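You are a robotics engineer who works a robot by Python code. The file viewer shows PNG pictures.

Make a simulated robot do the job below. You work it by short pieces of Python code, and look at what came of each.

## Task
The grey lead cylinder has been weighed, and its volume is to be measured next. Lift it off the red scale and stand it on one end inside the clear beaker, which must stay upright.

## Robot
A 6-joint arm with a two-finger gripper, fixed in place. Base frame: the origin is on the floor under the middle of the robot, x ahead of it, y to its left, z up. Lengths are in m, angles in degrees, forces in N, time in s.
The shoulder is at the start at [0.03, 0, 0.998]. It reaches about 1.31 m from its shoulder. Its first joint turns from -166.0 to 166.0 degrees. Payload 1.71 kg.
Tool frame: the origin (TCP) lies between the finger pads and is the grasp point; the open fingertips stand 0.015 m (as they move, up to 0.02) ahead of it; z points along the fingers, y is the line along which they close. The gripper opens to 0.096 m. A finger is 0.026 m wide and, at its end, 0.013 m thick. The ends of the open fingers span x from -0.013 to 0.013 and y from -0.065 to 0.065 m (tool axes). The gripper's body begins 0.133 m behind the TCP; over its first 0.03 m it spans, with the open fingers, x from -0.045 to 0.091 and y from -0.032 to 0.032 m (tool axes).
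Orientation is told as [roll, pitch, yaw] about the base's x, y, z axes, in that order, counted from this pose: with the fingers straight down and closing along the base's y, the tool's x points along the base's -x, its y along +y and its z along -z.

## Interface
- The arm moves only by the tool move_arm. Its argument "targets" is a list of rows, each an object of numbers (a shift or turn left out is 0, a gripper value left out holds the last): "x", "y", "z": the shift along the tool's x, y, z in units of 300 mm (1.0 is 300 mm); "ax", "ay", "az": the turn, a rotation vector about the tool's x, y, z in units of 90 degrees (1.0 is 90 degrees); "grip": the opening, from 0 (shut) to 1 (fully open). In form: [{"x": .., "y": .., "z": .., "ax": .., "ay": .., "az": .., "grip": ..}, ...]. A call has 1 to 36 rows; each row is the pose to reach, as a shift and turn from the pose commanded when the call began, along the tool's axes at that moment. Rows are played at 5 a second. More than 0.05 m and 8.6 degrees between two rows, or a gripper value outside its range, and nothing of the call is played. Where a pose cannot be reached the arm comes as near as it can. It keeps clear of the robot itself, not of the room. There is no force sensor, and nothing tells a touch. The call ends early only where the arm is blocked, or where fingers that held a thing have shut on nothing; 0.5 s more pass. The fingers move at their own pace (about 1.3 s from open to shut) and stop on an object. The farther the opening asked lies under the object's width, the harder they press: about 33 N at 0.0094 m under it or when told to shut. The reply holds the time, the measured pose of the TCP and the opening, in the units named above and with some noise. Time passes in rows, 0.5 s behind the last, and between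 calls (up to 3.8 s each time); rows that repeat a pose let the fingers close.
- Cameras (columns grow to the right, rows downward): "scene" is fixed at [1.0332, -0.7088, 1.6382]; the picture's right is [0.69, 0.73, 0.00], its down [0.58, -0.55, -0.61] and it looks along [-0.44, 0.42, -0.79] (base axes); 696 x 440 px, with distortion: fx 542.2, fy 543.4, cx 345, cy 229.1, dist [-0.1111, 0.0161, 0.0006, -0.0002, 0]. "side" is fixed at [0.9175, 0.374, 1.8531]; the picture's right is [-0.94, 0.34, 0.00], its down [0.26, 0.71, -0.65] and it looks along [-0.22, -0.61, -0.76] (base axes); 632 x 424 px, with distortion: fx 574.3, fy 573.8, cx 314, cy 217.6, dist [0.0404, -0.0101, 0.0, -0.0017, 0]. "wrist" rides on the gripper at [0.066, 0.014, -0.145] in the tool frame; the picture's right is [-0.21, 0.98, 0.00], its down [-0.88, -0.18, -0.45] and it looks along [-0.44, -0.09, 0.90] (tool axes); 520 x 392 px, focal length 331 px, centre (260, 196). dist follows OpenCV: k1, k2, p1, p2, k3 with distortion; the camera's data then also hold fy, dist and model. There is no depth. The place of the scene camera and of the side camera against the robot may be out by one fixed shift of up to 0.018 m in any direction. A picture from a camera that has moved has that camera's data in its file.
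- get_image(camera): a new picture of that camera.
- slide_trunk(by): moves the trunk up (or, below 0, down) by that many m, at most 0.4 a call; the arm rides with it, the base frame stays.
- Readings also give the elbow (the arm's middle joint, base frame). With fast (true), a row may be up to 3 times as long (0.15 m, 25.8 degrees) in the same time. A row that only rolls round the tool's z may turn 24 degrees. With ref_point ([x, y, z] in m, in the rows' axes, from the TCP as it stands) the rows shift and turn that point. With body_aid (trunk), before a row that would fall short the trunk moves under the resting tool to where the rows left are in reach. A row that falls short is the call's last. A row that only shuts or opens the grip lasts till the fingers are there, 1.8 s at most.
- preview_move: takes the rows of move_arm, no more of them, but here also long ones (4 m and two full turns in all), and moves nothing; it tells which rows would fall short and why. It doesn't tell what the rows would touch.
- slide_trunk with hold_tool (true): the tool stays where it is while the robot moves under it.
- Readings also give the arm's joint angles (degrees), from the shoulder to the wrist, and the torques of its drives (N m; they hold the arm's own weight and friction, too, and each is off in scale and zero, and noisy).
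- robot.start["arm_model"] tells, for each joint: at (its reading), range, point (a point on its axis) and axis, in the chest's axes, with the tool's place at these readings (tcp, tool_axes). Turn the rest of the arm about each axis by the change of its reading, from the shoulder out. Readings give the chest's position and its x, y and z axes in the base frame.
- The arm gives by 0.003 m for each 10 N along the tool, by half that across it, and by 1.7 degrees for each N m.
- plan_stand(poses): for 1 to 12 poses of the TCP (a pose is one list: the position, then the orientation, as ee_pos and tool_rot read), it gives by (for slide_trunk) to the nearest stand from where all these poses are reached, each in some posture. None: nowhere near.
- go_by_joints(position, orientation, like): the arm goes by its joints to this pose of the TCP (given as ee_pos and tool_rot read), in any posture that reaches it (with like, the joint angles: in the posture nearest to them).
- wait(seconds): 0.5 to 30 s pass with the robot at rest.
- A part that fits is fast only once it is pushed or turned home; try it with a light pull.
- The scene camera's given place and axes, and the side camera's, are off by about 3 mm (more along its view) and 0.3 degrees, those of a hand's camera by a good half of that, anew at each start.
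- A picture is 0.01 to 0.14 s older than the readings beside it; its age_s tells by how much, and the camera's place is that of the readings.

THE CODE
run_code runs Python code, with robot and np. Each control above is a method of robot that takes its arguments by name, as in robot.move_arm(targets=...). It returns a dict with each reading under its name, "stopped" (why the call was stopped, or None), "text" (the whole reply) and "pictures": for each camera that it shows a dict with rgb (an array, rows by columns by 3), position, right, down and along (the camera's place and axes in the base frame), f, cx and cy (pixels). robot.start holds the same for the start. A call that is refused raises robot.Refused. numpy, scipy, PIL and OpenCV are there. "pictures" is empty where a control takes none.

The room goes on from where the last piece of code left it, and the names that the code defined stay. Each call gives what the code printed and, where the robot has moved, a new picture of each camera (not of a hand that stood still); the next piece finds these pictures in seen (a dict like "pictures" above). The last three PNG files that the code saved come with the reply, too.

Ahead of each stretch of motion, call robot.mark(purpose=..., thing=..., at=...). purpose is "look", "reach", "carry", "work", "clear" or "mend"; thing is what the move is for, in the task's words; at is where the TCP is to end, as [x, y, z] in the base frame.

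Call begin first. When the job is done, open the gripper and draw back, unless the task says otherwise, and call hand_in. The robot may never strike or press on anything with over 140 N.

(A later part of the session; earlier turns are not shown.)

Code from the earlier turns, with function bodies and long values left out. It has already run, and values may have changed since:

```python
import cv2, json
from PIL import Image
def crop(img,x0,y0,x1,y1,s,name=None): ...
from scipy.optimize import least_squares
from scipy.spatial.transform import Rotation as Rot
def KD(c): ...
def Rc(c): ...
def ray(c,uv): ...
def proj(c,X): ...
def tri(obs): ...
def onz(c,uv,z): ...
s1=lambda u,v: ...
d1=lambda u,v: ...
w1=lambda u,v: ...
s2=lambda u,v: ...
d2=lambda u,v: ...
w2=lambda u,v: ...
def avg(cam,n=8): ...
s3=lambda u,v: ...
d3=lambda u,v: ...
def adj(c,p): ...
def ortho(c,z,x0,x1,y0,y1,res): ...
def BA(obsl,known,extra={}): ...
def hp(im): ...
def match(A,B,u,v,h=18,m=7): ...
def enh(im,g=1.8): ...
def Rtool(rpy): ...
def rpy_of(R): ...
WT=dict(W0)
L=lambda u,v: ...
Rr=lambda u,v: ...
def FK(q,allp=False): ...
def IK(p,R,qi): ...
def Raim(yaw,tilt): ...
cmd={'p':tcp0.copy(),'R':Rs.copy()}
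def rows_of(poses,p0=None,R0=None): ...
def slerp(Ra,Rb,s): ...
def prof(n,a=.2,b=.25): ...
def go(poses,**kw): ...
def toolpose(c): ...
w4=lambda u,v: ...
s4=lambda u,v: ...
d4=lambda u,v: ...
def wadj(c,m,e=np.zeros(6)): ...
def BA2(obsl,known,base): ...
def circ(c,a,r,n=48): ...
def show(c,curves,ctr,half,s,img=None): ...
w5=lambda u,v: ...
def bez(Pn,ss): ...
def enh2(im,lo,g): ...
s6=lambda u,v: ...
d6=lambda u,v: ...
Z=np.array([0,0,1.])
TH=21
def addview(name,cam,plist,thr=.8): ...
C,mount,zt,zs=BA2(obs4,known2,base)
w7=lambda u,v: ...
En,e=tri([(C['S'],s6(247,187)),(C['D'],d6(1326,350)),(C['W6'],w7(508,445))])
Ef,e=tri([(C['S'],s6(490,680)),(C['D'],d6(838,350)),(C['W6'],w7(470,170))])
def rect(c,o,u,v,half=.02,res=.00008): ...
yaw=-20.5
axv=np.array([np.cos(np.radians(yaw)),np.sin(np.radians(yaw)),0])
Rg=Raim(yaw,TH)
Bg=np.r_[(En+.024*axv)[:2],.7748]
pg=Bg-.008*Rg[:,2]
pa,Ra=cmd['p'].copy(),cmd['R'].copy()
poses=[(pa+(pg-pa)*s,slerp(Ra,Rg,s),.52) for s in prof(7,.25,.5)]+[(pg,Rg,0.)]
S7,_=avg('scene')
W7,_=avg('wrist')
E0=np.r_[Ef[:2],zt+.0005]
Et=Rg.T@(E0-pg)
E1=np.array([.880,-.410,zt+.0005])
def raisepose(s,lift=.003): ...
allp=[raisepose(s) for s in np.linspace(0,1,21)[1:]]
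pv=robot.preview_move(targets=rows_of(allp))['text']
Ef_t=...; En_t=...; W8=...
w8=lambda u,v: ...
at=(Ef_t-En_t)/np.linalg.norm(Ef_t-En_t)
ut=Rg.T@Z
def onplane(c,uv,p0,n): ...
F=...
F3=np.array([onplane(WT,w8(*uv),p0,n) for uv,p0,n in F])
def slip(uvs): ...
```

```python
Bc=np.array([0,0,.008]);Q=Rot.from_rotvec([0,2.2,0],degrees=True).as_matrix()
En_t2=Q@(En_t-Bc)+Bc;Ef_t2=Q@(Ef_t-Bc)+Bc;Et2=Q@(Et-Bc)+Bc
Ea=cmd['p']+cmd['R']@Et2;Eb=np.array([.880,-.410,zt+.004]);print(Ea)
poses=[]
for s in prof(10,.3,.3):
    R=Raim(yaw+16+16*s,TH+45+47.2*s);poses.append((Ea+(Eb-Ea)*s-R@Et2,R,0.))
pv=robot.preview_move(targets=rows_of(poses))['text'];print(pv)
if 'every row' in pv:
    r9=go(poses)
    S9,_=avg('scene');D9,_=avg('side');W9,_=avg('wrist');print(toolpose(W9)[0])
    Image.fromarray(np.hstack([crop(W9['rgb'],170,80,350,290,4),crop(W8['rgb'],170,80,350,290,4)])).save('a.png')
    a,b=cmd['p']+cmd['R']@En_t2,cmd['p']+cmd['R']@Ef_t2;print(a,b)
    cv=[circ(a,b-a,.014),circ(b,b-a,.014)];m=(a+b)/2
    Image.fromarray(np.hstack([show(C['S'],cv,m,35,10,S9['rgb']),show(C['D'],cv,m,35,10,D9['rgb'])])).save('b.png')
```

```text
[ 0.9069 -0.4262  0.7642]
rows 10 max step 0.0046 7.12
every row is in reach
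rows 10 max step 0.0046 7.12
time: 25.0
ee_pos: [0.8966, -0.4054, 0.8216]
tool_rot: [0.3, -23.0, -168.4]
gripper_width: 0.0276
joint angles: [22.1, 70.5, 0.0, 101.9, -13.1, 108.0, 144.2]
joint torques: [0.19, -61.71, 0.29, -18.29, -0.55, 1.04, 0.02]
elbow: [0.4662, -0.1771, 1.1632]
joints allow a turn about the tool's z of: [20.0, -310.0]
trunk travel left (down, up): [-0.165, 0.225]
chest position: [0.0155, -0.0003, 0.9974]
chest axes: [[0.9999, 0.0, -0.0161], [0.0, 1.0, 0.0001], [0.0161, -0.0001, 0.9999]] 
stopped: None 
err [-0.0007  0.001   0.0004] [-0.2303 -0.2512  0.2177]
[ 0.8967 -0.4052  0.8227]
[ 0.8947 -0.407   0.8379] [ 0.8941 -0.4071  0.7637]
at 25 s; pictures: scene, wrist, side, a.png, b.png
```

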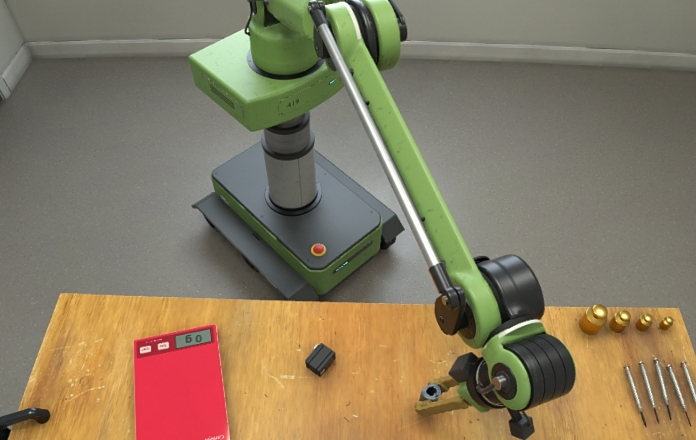

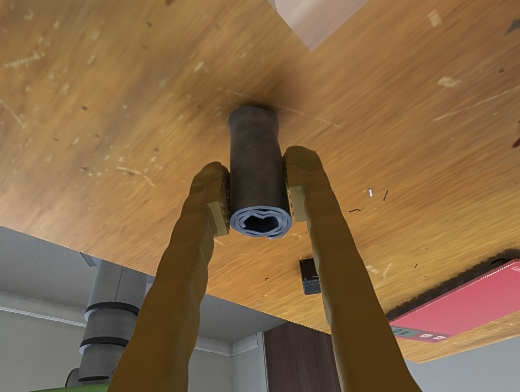

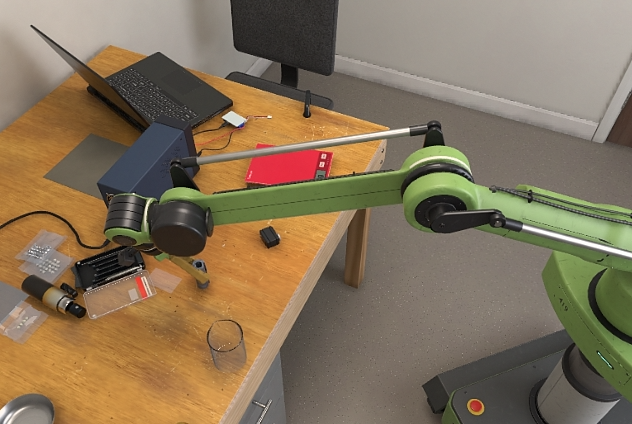

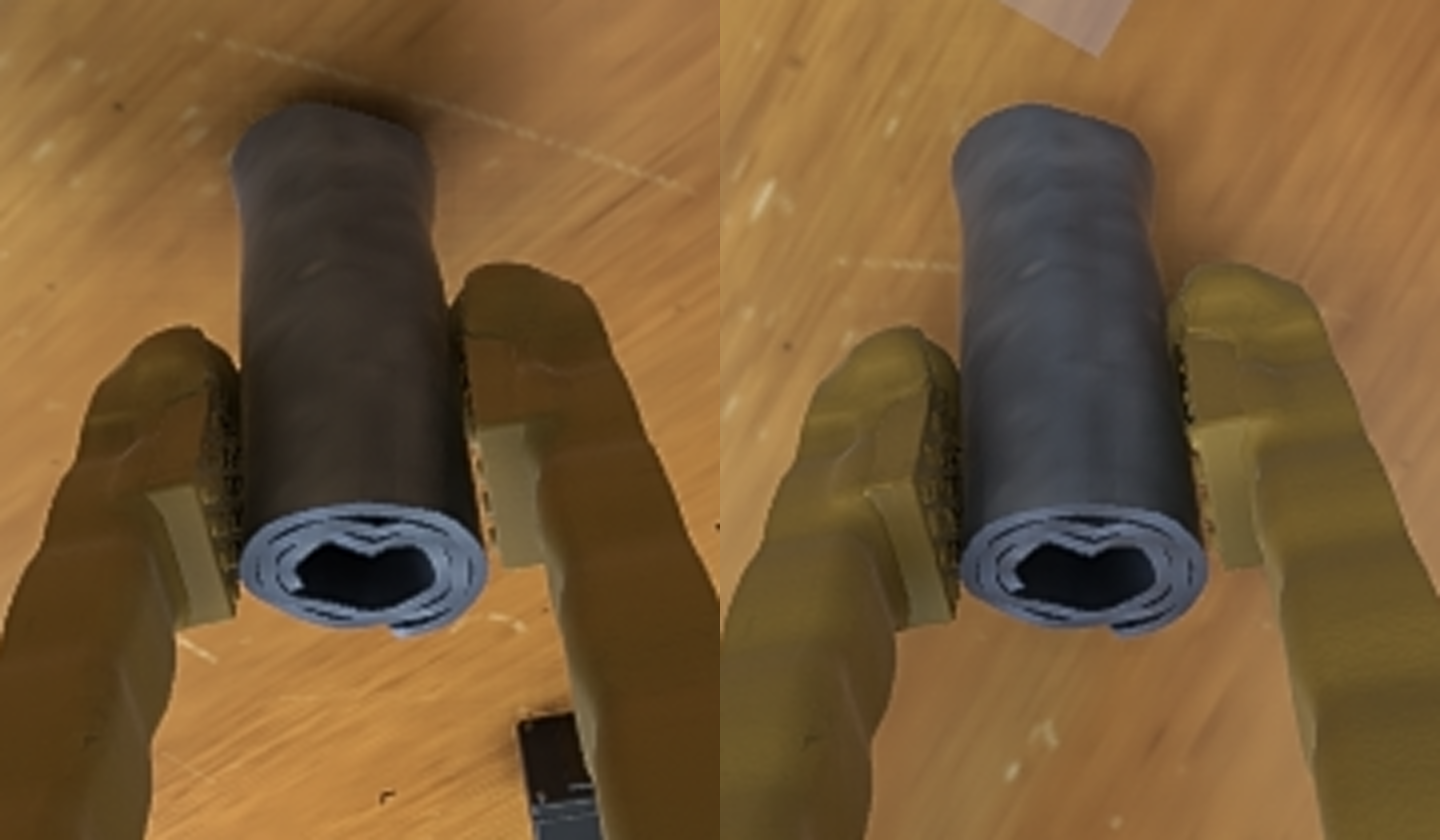

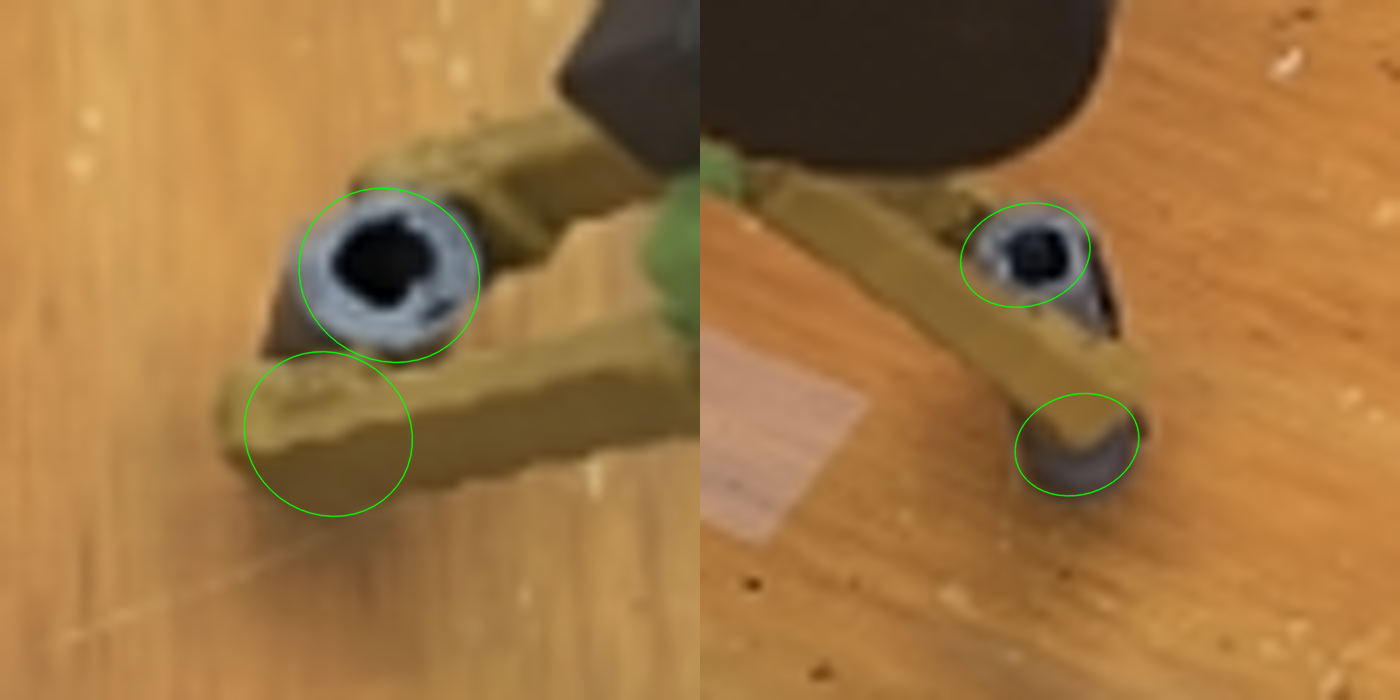

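```python
pa,Ra=cmd['p'].copy(),cmd['R'].copy();pe=pa-.0045*Z
robot.mark(purpose='mend',thing='grey lead cylinder',at=[float(v) for v in pe])
r10=go([(pa-.002*Z,Ra,0.),(pa-.0035*Z,Ra,0.),(pe,Ra,0.),(pe,Ra,.44)])
S10,_=avg('scene');D10,_=avg('side');W10,_=avg('wrist');print(toolpose(W10)[0])
Image.fromarray(np.hstack([crop(W10['rgb'],170,80,350,290,4),crop(W9['rgb'],170,80,350,290,4)])).save('a.png')
a,b=cmd['p']+cmd['R']@En_t2,cmd['p']+cmd['R']@Ef_t2;print(a,b)
cv=[circ(a,b-a,.014),circ(b,b-a,.014)];m=(a+b)/2
Image.fromarray(np.hstack([show(C['S'],cv,m,35,10,S10['rgb']),show(C['D'],cv,m,35,10,D10['rgb'])])).save('b.png');print([(proj(C[n],m)[0]-35).astype(int) for n in 'SD'])
```

```text
rows 4 max step 0.002 0
time: 26.1
ee_pos: [0.8983, -0.4061, 0.8171]
tool_rot: [0.2, -23.1, -167.9]
gripper_width: 0.0424
joint angles: [22.1, 70.8, 0.0, 102.2, -13.2, 107.9, 143.7]
joint torques: [0.83, -60.34, 0.03, -16.4, -0.36, 0.68, 0.03]
elbow: [0.4672, -0.1773, 1.1613]
joints allow a turn about the tool's z of: [20.0, -310.0]
trunk travel left (down, up): [-0.165, 0.225]
chest position: [0.0153, -0.0002, 0.9975]
chest axes: [[0.9999, 0.0, -0.0159], [0.0, 1.0, 0.0], [0.0159, 0.0, 0.9999]] 
stopped: None 
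err [0.001  0.0003 0.0004] [-0.1596 -0.1355  0.6786]
[ 0.8979 -0.4056  0.8187]
[ 0.8947 -0.407   0.8334] [ 0.8941 -0.4071  0.7592]
[array([393, 366]), array([165, 240])]
at 26 s; pictures: scene, wrist, side, a.png, b.png
```

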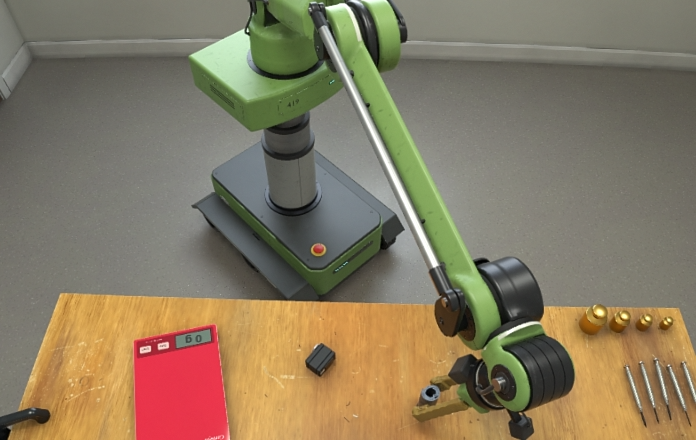

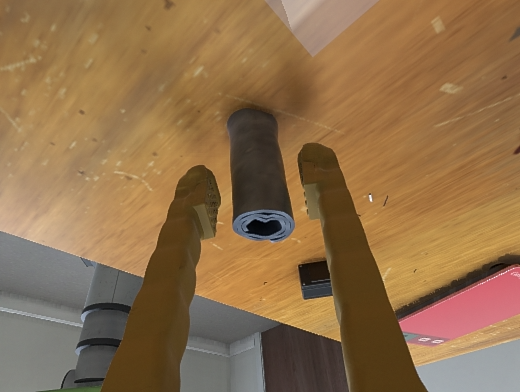

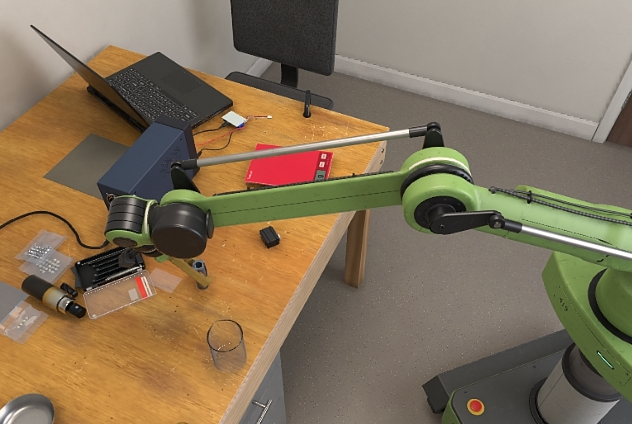

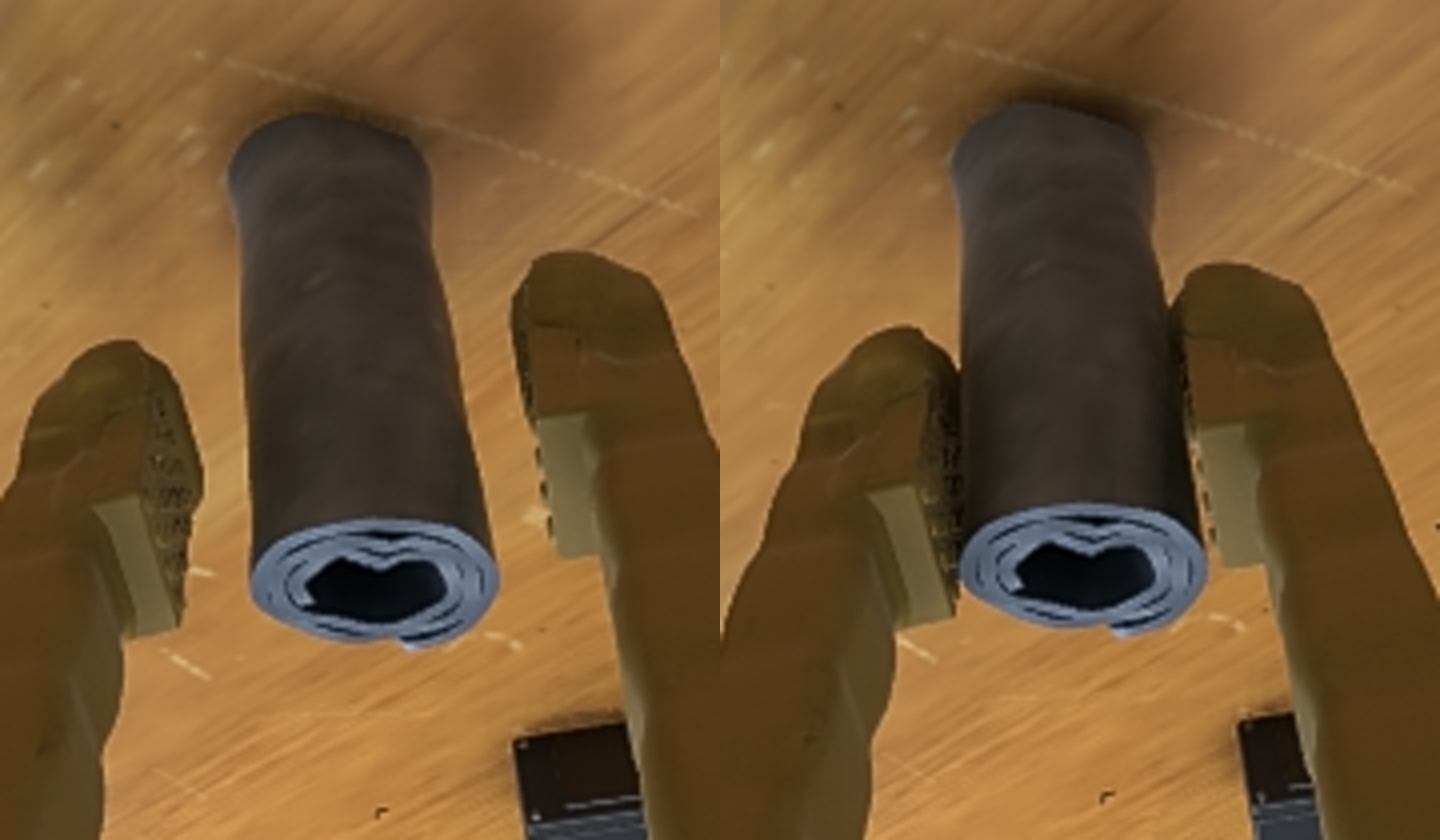

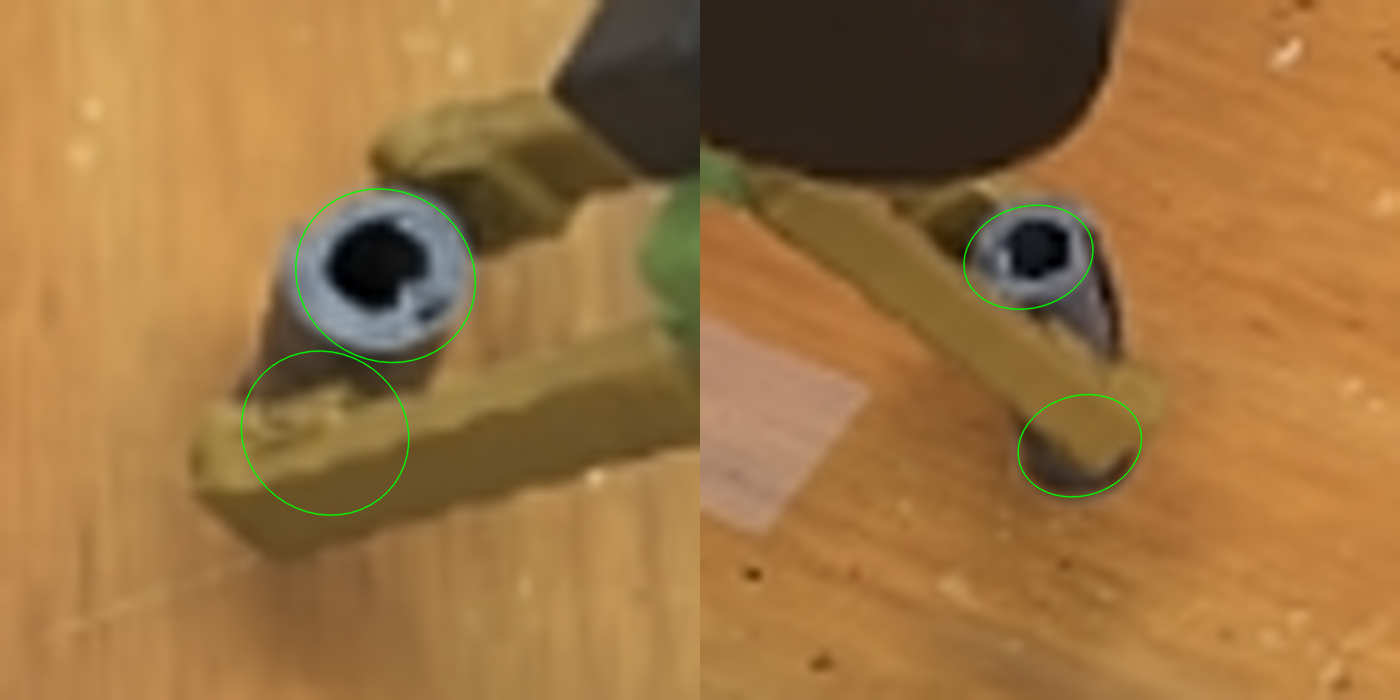

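```python
S10,_=avg('scene');D10,_=avg('side');W10b,_=avg('wrist');print(toolpose(W10b)[0]);W10=W10b
Cw=wadj(W10,mount)
T,e=tri([(C['S'],np.array([393+37.6,366+27.1])),(C['D'],np.array([165+33.8,240+25.1])),(Cw,w8(375,580))]);print(T,e)
cS=dict(C['S'],rgb=S10['rgb']);cD=dict(C['D'],rgb=D10['rgb'])
X_,Y_=np.eye(3)[:2]
top=[rect(c,T,Y_,X_) for c in(Cw,cS,cD)]
bot=[rect(c,np.r_[T[:2],zt],Y_,X_) for c in(Cw,cS,cD)]
Image.fromarray(np.vstack([np.hstack(top),np.hstack(bot)])).save('a.png')
crop(W10['rgb'],170,80,350,290,4,'b.png')
im=top[0].astype(int);mask=((im[...,2]>105)&(im[...,2]>im[...,0]+8)).astype(np.uint8)
n,lab,st,_=cv2.connectedComponentsWithStats(mask);k=1+np.argmax(st[1:,4]);vv,uu=np.nonzero(lab==k);PP=np.c_[vv,uu]*.00008-.02
for ang in range(-60,120,10):
    d=PP@[np.cos(np.radians(ang)),np.sin(np.radians(ang))];print(ang,round(np.ptp(d)*1e3,1),round((d.max()+d.min())*500,1),end=' | ')
```

```text
[ 0.8979 -0.4056  0.8187]
[ 0.8928 -0.4077  0.834 ] [array([-0.2, -0.3]), array([-0.2, -0. ]), array([-0.3, -0.7])]
-60 25.9 -0.2 | -50 25.0 -0.2 | -40 24.3 -0.2 | -30 23.9 -0.5 | -20 23.2 -0.8 | -10 24.0 -1.7 | 0 25.2 -2.2 | 10 26.2 -2.4 | 20 27.1 -2.3 | 30 28.1 -2.1 | 40 28.9 -1.8 | 50 29.0 -1.5 | 60 28.8 -1.2 | 70 28.6 -0.8 | 80 28.3 -0.6 | 90 27.9 -0.4 | 100 27.3 -0.1 | 110 26.6 0.2 |
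at 26 s; pictures: a.png, b.png
```

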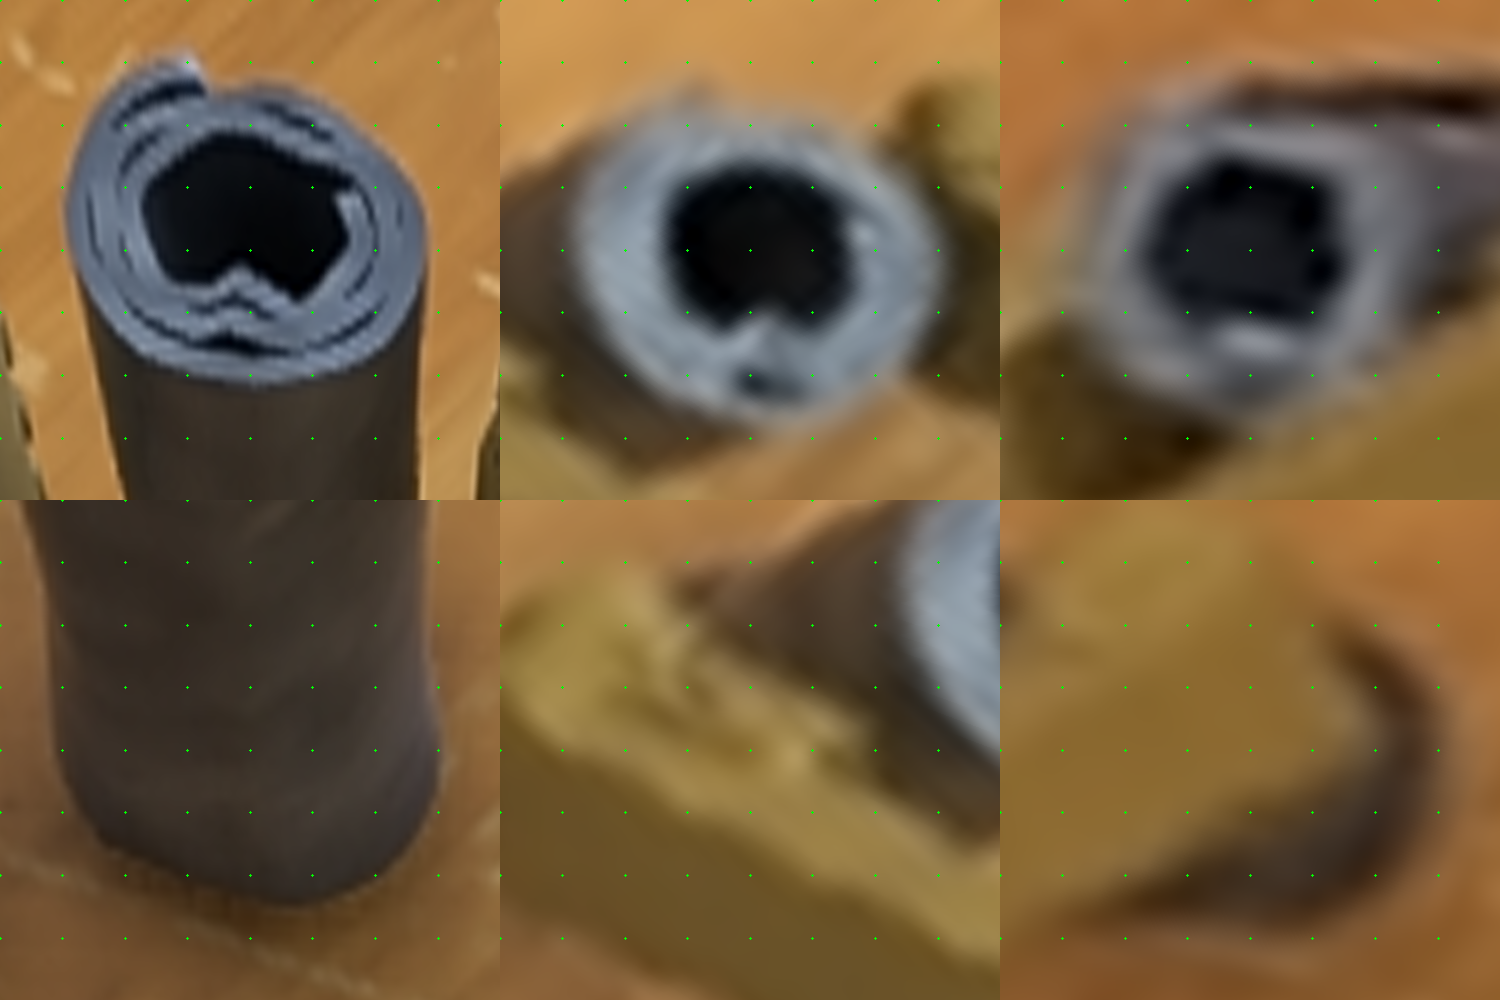

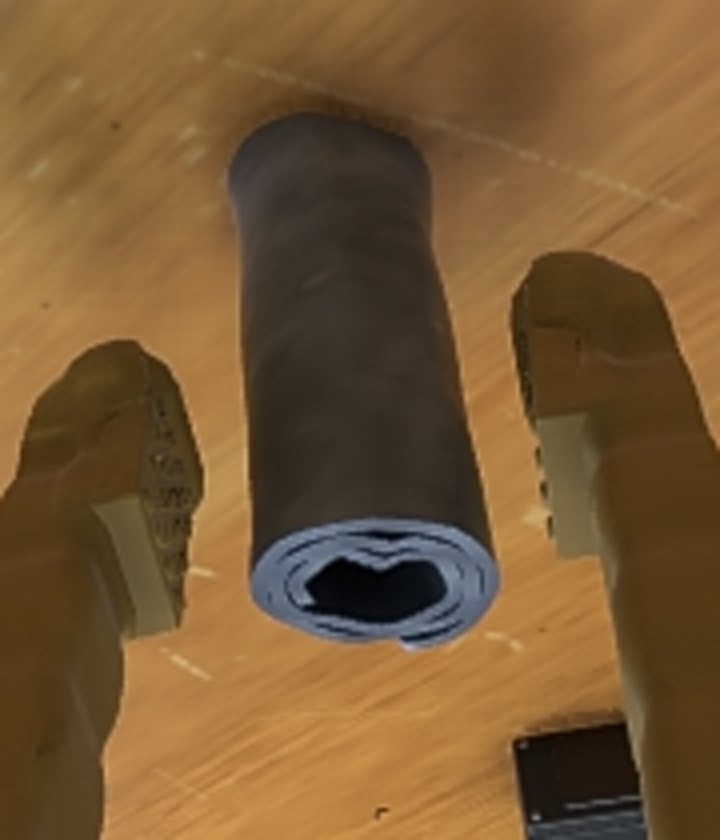

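```python
print(toolpose(Cw)[0],cmd['p'])
pa,Ra=cmd['p'].copy(),cmd['R'].copy();Rv=Raim(70,90);pv_=np.array([.8922,-.4079,.8235])
Ba=pa+Ra@Bc;Bb=pv_+Rv@Bc
poses=[]
for i,s in enumerate(prof(11,.3,.3)):
    R=slerp(Ra,Rv,s);poses.append((Ba+(Bb-Ba)*s-R@Bc,R,.5 if i<8 else .4))
pv=robot.preview_move(targets=rows_of(poses))['text'];print(pv)
if 'every row' in pv:
    robot.mark(purpose='reach',thing='grey lead cylinder',at=[float(v) for v in pv_])
    r11=go(poses)
    S11,_=avg('scene');D11,_=avg('side');W11,_=avg('wrist');Cw=wadj(W11,mount);print(toolpose(W11)[0],toolpose(Cw)[0])
    crop(W11['rgb'],170,80,350,290,4,'b.png')
    # top face drawn in the tool's frame: right = tool y, up = tool x, centre = the tool's axis
    Image.fromarray(np.hstack([rect(dict(WT,rgb=W11['rgb']),np.array([0,0,pv_[2]-.834]),Y_,-X_,.03,.0001),rect(dict(C['S'],rgb=S11['rgb']),np.r_[pv_[:2],.834],Rv[:,1],-Rv[:,0],.03,.0001)])).save('a.png')
```

```text
[ 0.898  -0.4068  0.8159] [ 0.8973 -0.4064  0.8167]
rows 11 max step 0.0011 8.09
every row is in reach
rows 11 max step 0.0011 8.09
time: 28.6
ee_pos: [0.8917, -0.408, 0.824]
tool_rot: [0.0, -0.2, -109.8]
gripper_width: 0.0382
joint angles: [25.7, 56.3, 0.0, 113.6, 0.2, 89.2, 84.1]
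joint torques: [0.86, -54.3, 0.11, -16.24, 0.21, 0.4, 0.04]
elbow: [0.4074, -0.1785, 1.2743]
joints allow a turn about the tool's z of: [80.0, -250.0]
trunk travel left (down, up): [-0.165, 0.225]
chest position: [0.0154, -0.0004, 0.9975]
chest axes: [[0.9999, 0.0, -0.0159], [0.0, 1.0, 0.0002], [0.0159, -0.0002, 0.9999]] 
stopped: None 
err [-0.0005 -0.0001  0.0005] [-0.1881  0.0681  0.2   ]
[ 0.8903 -0.4073  0.8251] [ 0.8916 -0.4068  0.8225]
at 29 s; pictures: scene, wrist, side, b.png, a.png
```

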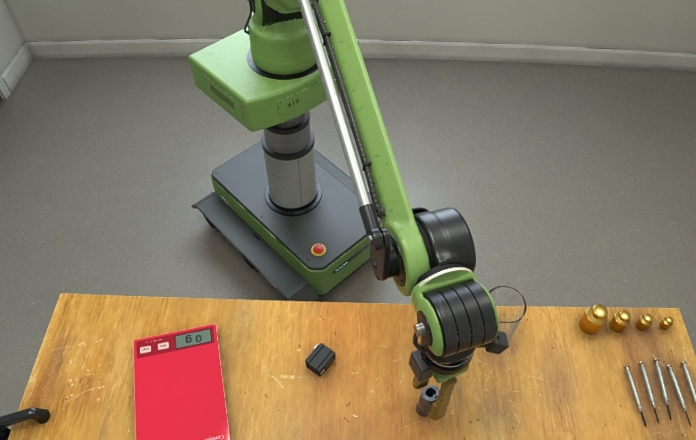

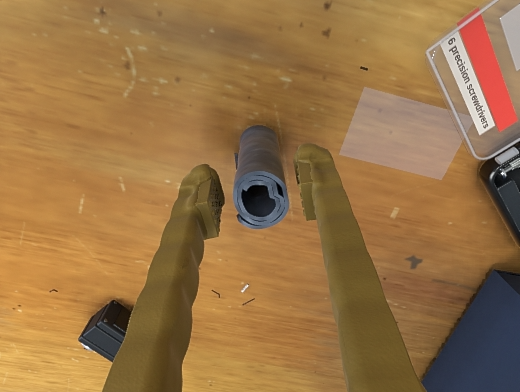

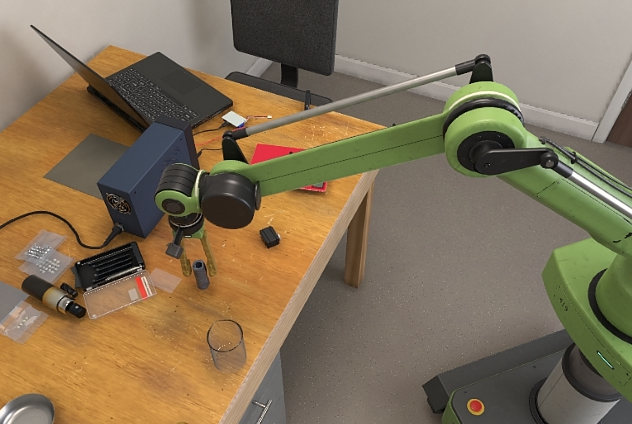

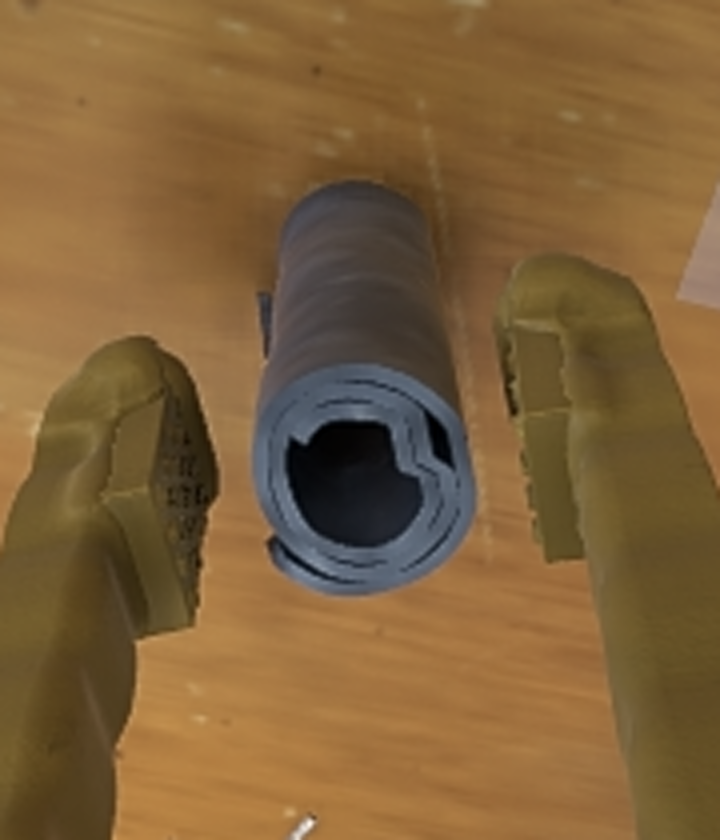

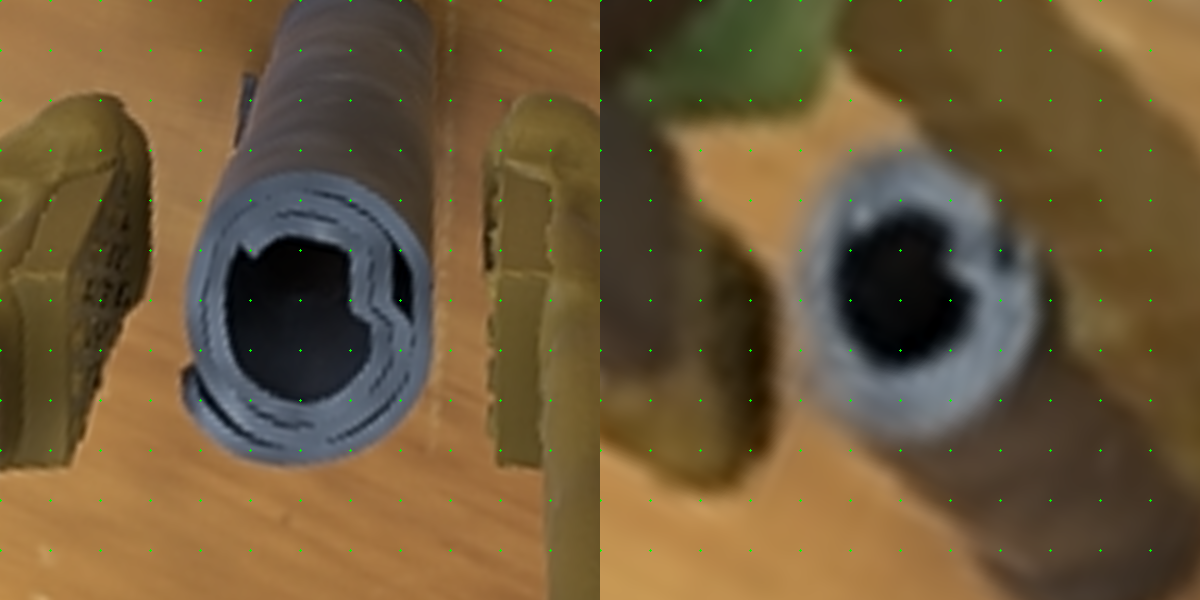

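```python
r12=go([(cmd['p'],cmd['R'],0.)])
W12,_=avg('wrist')
pa=cmd['p'].copy()
Xb,e=tri([(C['S'],s2(455,295)),(C['D'],d2(385,342)),(C['W'],w2(665,720))]);print(Xb)
robot.mark(purpose='carry',thing='grey lead cylinder',at=[float(Xb[0]),float(Xb[1]),.826])
r13=go([(pa+d*Z,Rv,0.) for d in(.002,.006,.011,.015)])
S13,_=avg('scene');D13,_=avg('side');W13,_=avg('wrist')
Image.fromarray(np.hstack([crop(W12['rgb'],170,80,350,290,4),crop(W13['rgb'],170,80,350,290,4)])).save('a.png')
```

```text
rows 1 max step 0 0
time: 29.6
ee_pos: [0.8918, -0.4084, 0.8238]
tool_rot: [-0.1, -0.2, -109.3]
gripper_width: 0.0272
joint angles: [25.7, 56.4, 0.0, 113.6, 0.2, 89.1, 83.6]
joint torques: [0.91, -55.17, 0.09, -15.75, 0.17, 0.23, -0.03]
elbow: [0.4026, -0.18, 1.2732]
joints allow a turn about the tool's z of: [80.0, -250.0]
trunk travel left (down, up): [-0.165, 0.225]
chest position: [0.0153, -0.0003, 0.9975]
chest axes: [[0.9999, 0.0, -0.0159], [0.0, 1.0, 0.0], [0.0159, 0.0, 0.9999]] 
stopped: None 
err [-0.0004 -0.0005  0.0003] [-0.1547  0.1614  0.6998]
[ 0.8819 -0.2067  0.853 ]
rows 4 max step 0.005 0.0
time: 30.7
ee_pos: [0.8922, -0.4075, 0.8384]
tool_rot: [-0.2, -0.2, -109.3]
gripper_width: 0.0272
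joint angles: [25.7, 55.6, 0.0, 112.4, 0.2, 89.2, 83.6]
joint torques: [0.75, -55.98, -0.11, -17.07, 0.08, 0.14, 0.01]
elbow: [0.4049, -0.1768, 1.2816]
joints allow a turn about the tool's z of: [80.0, -250.0]
trunk travel left (down, up): [-0.165, 0.225]
chest position: [0.0154, -0.0003, 0.9975]
chest axes: [[0.9999, 0.0, -0.016], [0.0, 1.0, 0.0], [0.016, 0.0, 0.9999]] 
stopped: None 
err [ 0.      0.0004 -0.0001] [-0.1211  0.2556  0.6996]
at 31 s; pictures: scene, wrist, side, a.png
```

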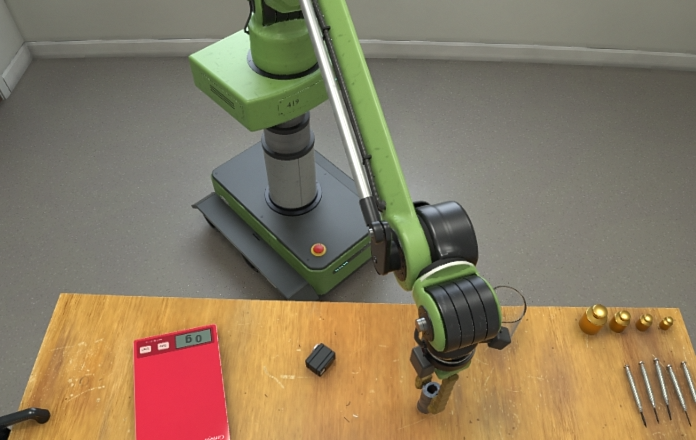

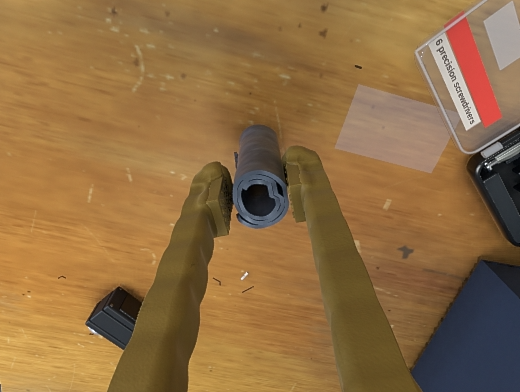

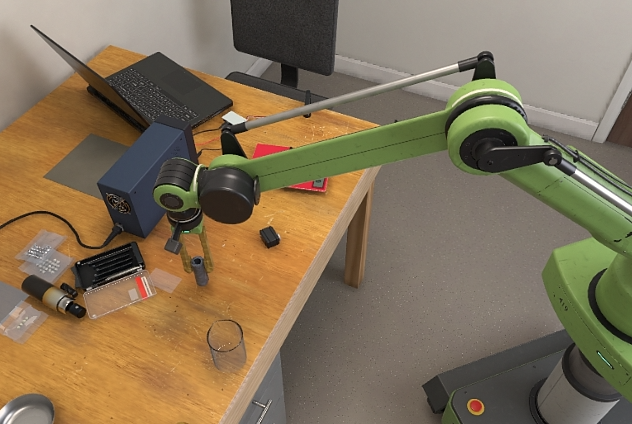

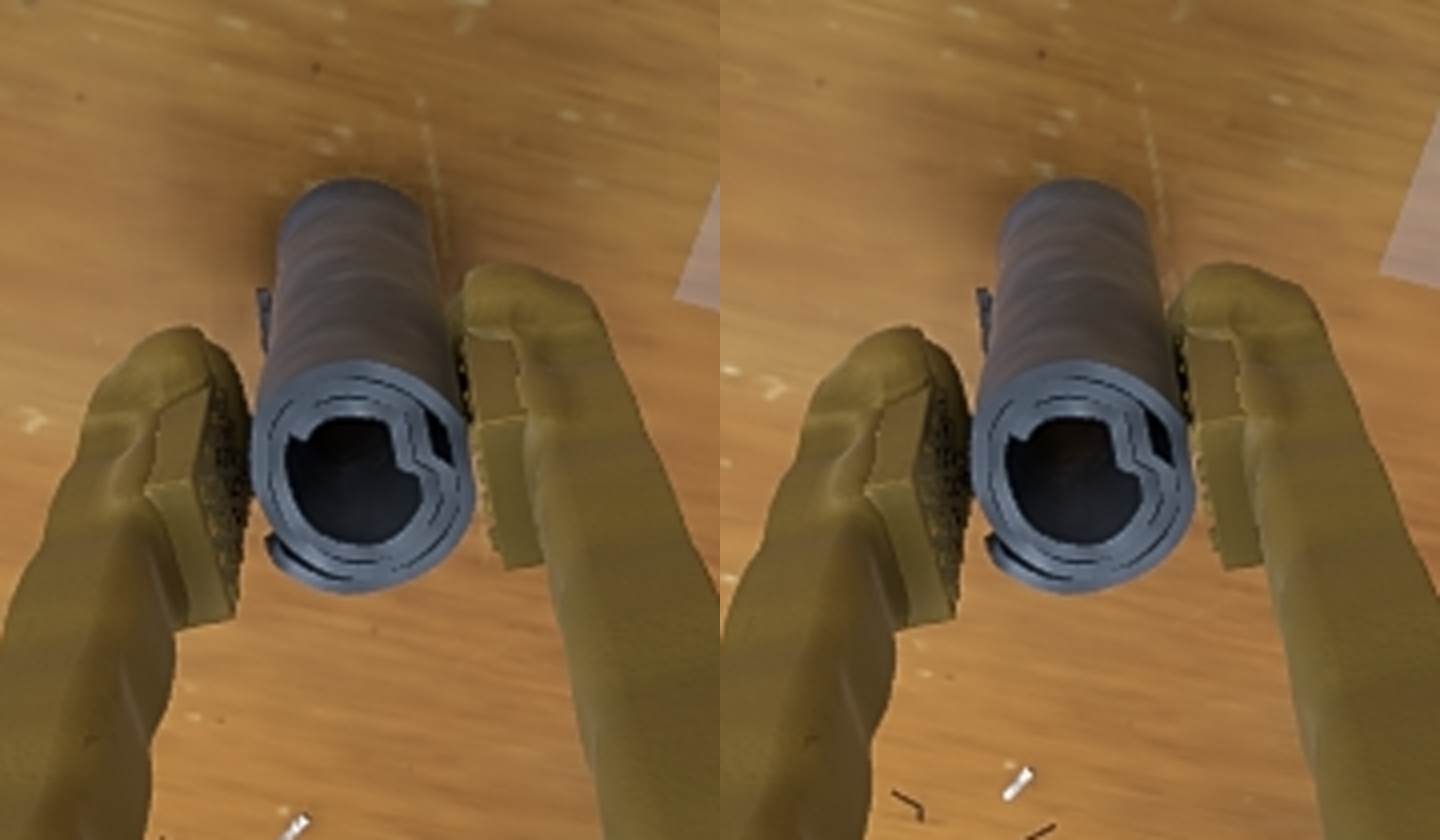

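```python
pa=cmd['p'].copy();pe=np.array([.8819,-.2062,.930]);ss=prof(18,.3,.35)
path=bez([pa,pa+[0,0,.10],pe+[0.004,-.08,.025],pe],ss);print(path.round(3).tolist())
poses=[(p,Rv,0.) for p in path]
pv=robot.preview_move(targets=rows_of(poses))['text'];print(pv)
if 'every row' in pv:
    r14=go(poses)
    S14,_=avg('scene');D14,_=avg('side');W14,_=avg('wrist');print(toolpose(W14)[0])
    crop(W14['rgb'],150,20,370,280,4,'a.png')
```

```text
[[0.892, -0.408, 0.84], [0.892, -0.408, 0.846], [0.892, -0.407, 0.856], [0.892, -0.403, 0.87], [0.892, -0.396, 0.886], [0.891, -0.384, 0.903], [0.89, -0.368, 0.916], [0.889, -0.349, 0.927], [0.888, -0.329, 0.934], [0.887, -0.308, 0.938], [0.886, -0.287, 0.94], [0.885, -0.266, 0.94], [0.884, -0.247, 0.939], [0.883, -0.232, 0.936], [0.883, -0.221, 0.934], [0.882, -0.213, 0.932], [0.882, -0.208, 0.93], [0.882, -0.206, 0.93]]
rows 18 max step 0.0212 0
every row is in reach
rows 18 max step 0.0212 0
time: 35.1
ee_pos: [0.8793, -0.2065, 0.9302]
tool_rot: [-0.2, -0.2, -109.3]
gripper_width: 0.0272
joint angles: [13.9, 41.4, 0.0, 112.4, 0.1, 89.2, 95.4]
joint torques: [0.41, -49.17, -0.05, -17.56, 0.03, 0.14, 0.02]
elbow: [0.3505, -0.0802, 1.3732]
joints allow a turn about the tool's z of: [70.0, -260.0]
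trunk travel left (down, up): [-0.165, 0.225]
chest position: [0.0155, -0.0003, 0.9974]
chest axes: [[0.9999, 0.0, -0.016], [0.0, 1.0, 0.0001], [0.016, -0.0001, 0.9999]] 
stopped: None 
err [-0.0026 -0.0003  0.0002] [-0.1211  0.2556  0.6996]
[ 0.8799 -0.2046  0.9318]
at 35 s; pictures: scene, wrist, side, a.png
```

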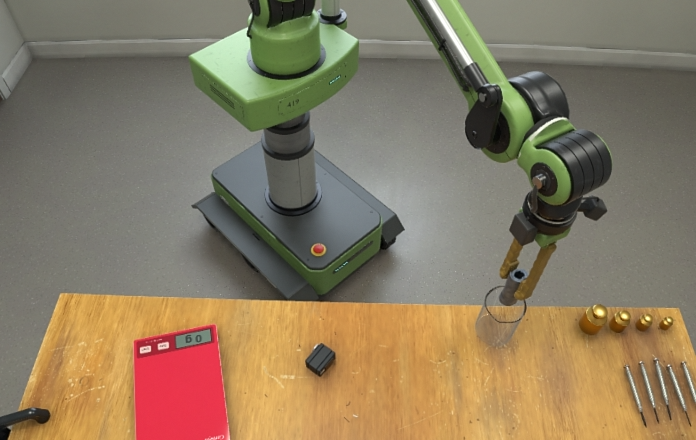

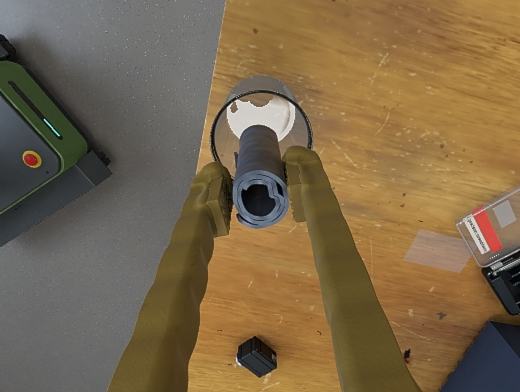

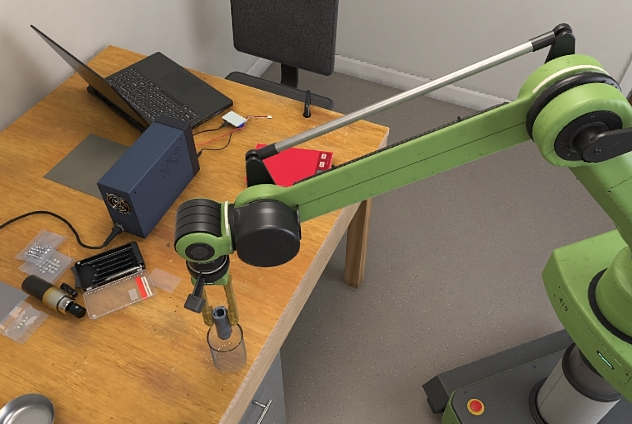

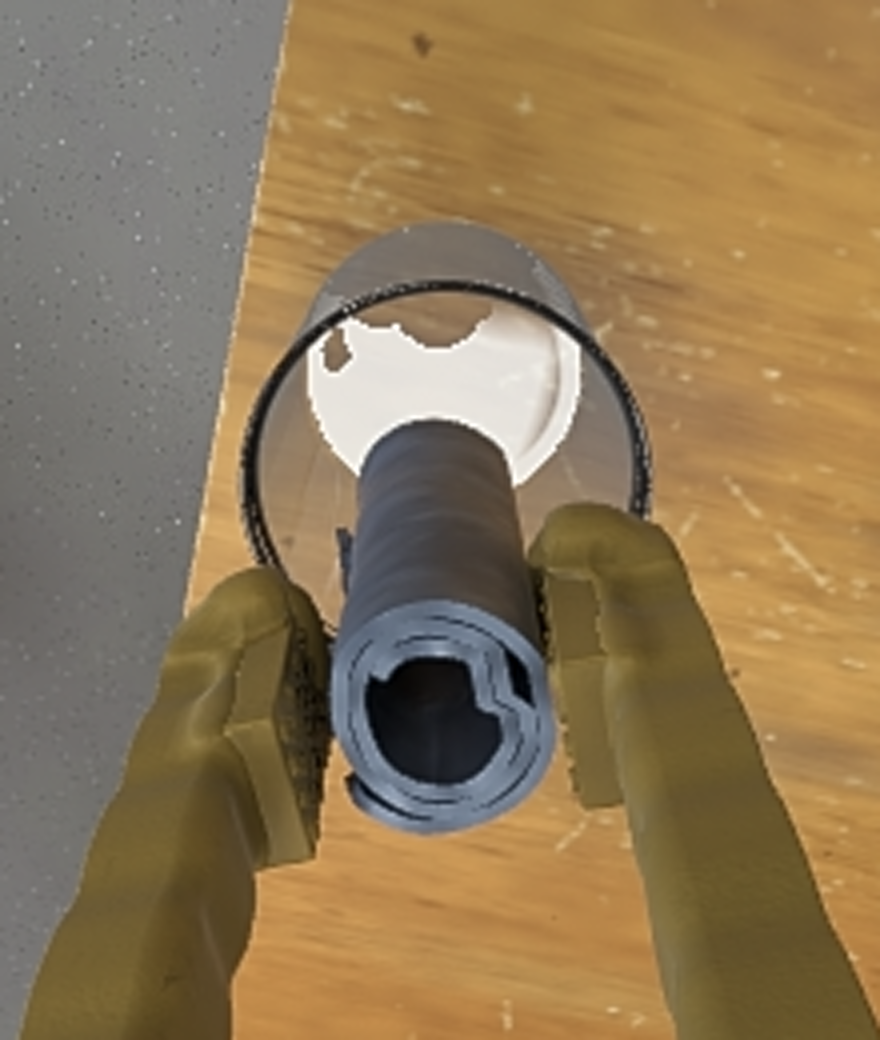

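```python
from scipy.ndimage import map_coordinates
def rimfit(W,zr,angs,c0=np.zeros(2)):
    g=W['rgb'].astype(float).mean(2);rr=np.arange(.028,.040,.0001);pin=[];pout=[];uvm=[]
    for a in np.radians(angs):
        d=np.array([np.cos(a),np.sin(a)]);pr=0
        for da in(-.02,0,.02):
            dd=np.array([np.cos(a+da),np.sin(a+da)]);uv=proj(WT,np.c_[c0+np.outer(rr,dd),np.full(len(rr),zr)])-.5
            pr=pr+map_coordinates(g,[uv[:,1],uv[:,0]],order=1)/3
        k=np.argmin(pr);lo=pr[k]
        ti=(np.median(pr[:max(k-20,3)])+lo)/2;to=(np.median(pr[min(k+22,len(rr)-3):])+lo)/2
        ii=[j for j in range(max(0,k-25),k+1) if pr[j]<ti];oo=[j for j in range(k,min(len(rr),k+25)) if pr[j]<to]
        if ii and oo: pin.append(c0+d*rr[ii[0]]);pout.append(c0+d*rr[oo[-1]])
    out=[]
    for Pp in(np.array(pin),np.array(pout)):
        s=least_squares(lambda p:np.linalg.norm(Pp-p[:2],axis=1)-p[2],[0,0,.033],loss='soft_l1',f_scale=.0002);out.append(s.x);print('centre,r mm',s.x*1e3,'rms',np.std(s.fun)*1e3)
    return out
o14=rimfit(W14,.077,np.arange(-100,85,5))
ims=[]
for z in(.077,.169):
    im=rect(dict(WT,rgb=W14['rgb']),np.array([0,0,z]),Y_,-X_,.04,.0001);cv2.circle(im,(400,400),320,(255,0,0),1);ims.append(im)
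Image.fromarray(np.hstack(ims)).save('a.png')
Image.fromarray(np.hstack([crop(S14['rgb'],465,230,575,355,7),crop(D14['rgb'],175,260,275,385,7)])).save('b.png')
```

```text
centre,r mm [-0.7272  1.5731 32.453 ] rms 0.21273156032866045
centre,r mm [-2.0278  1.4583 35.1891] rms 0.16340687432436327
at 35 s; pictures: a.png, b.png
```

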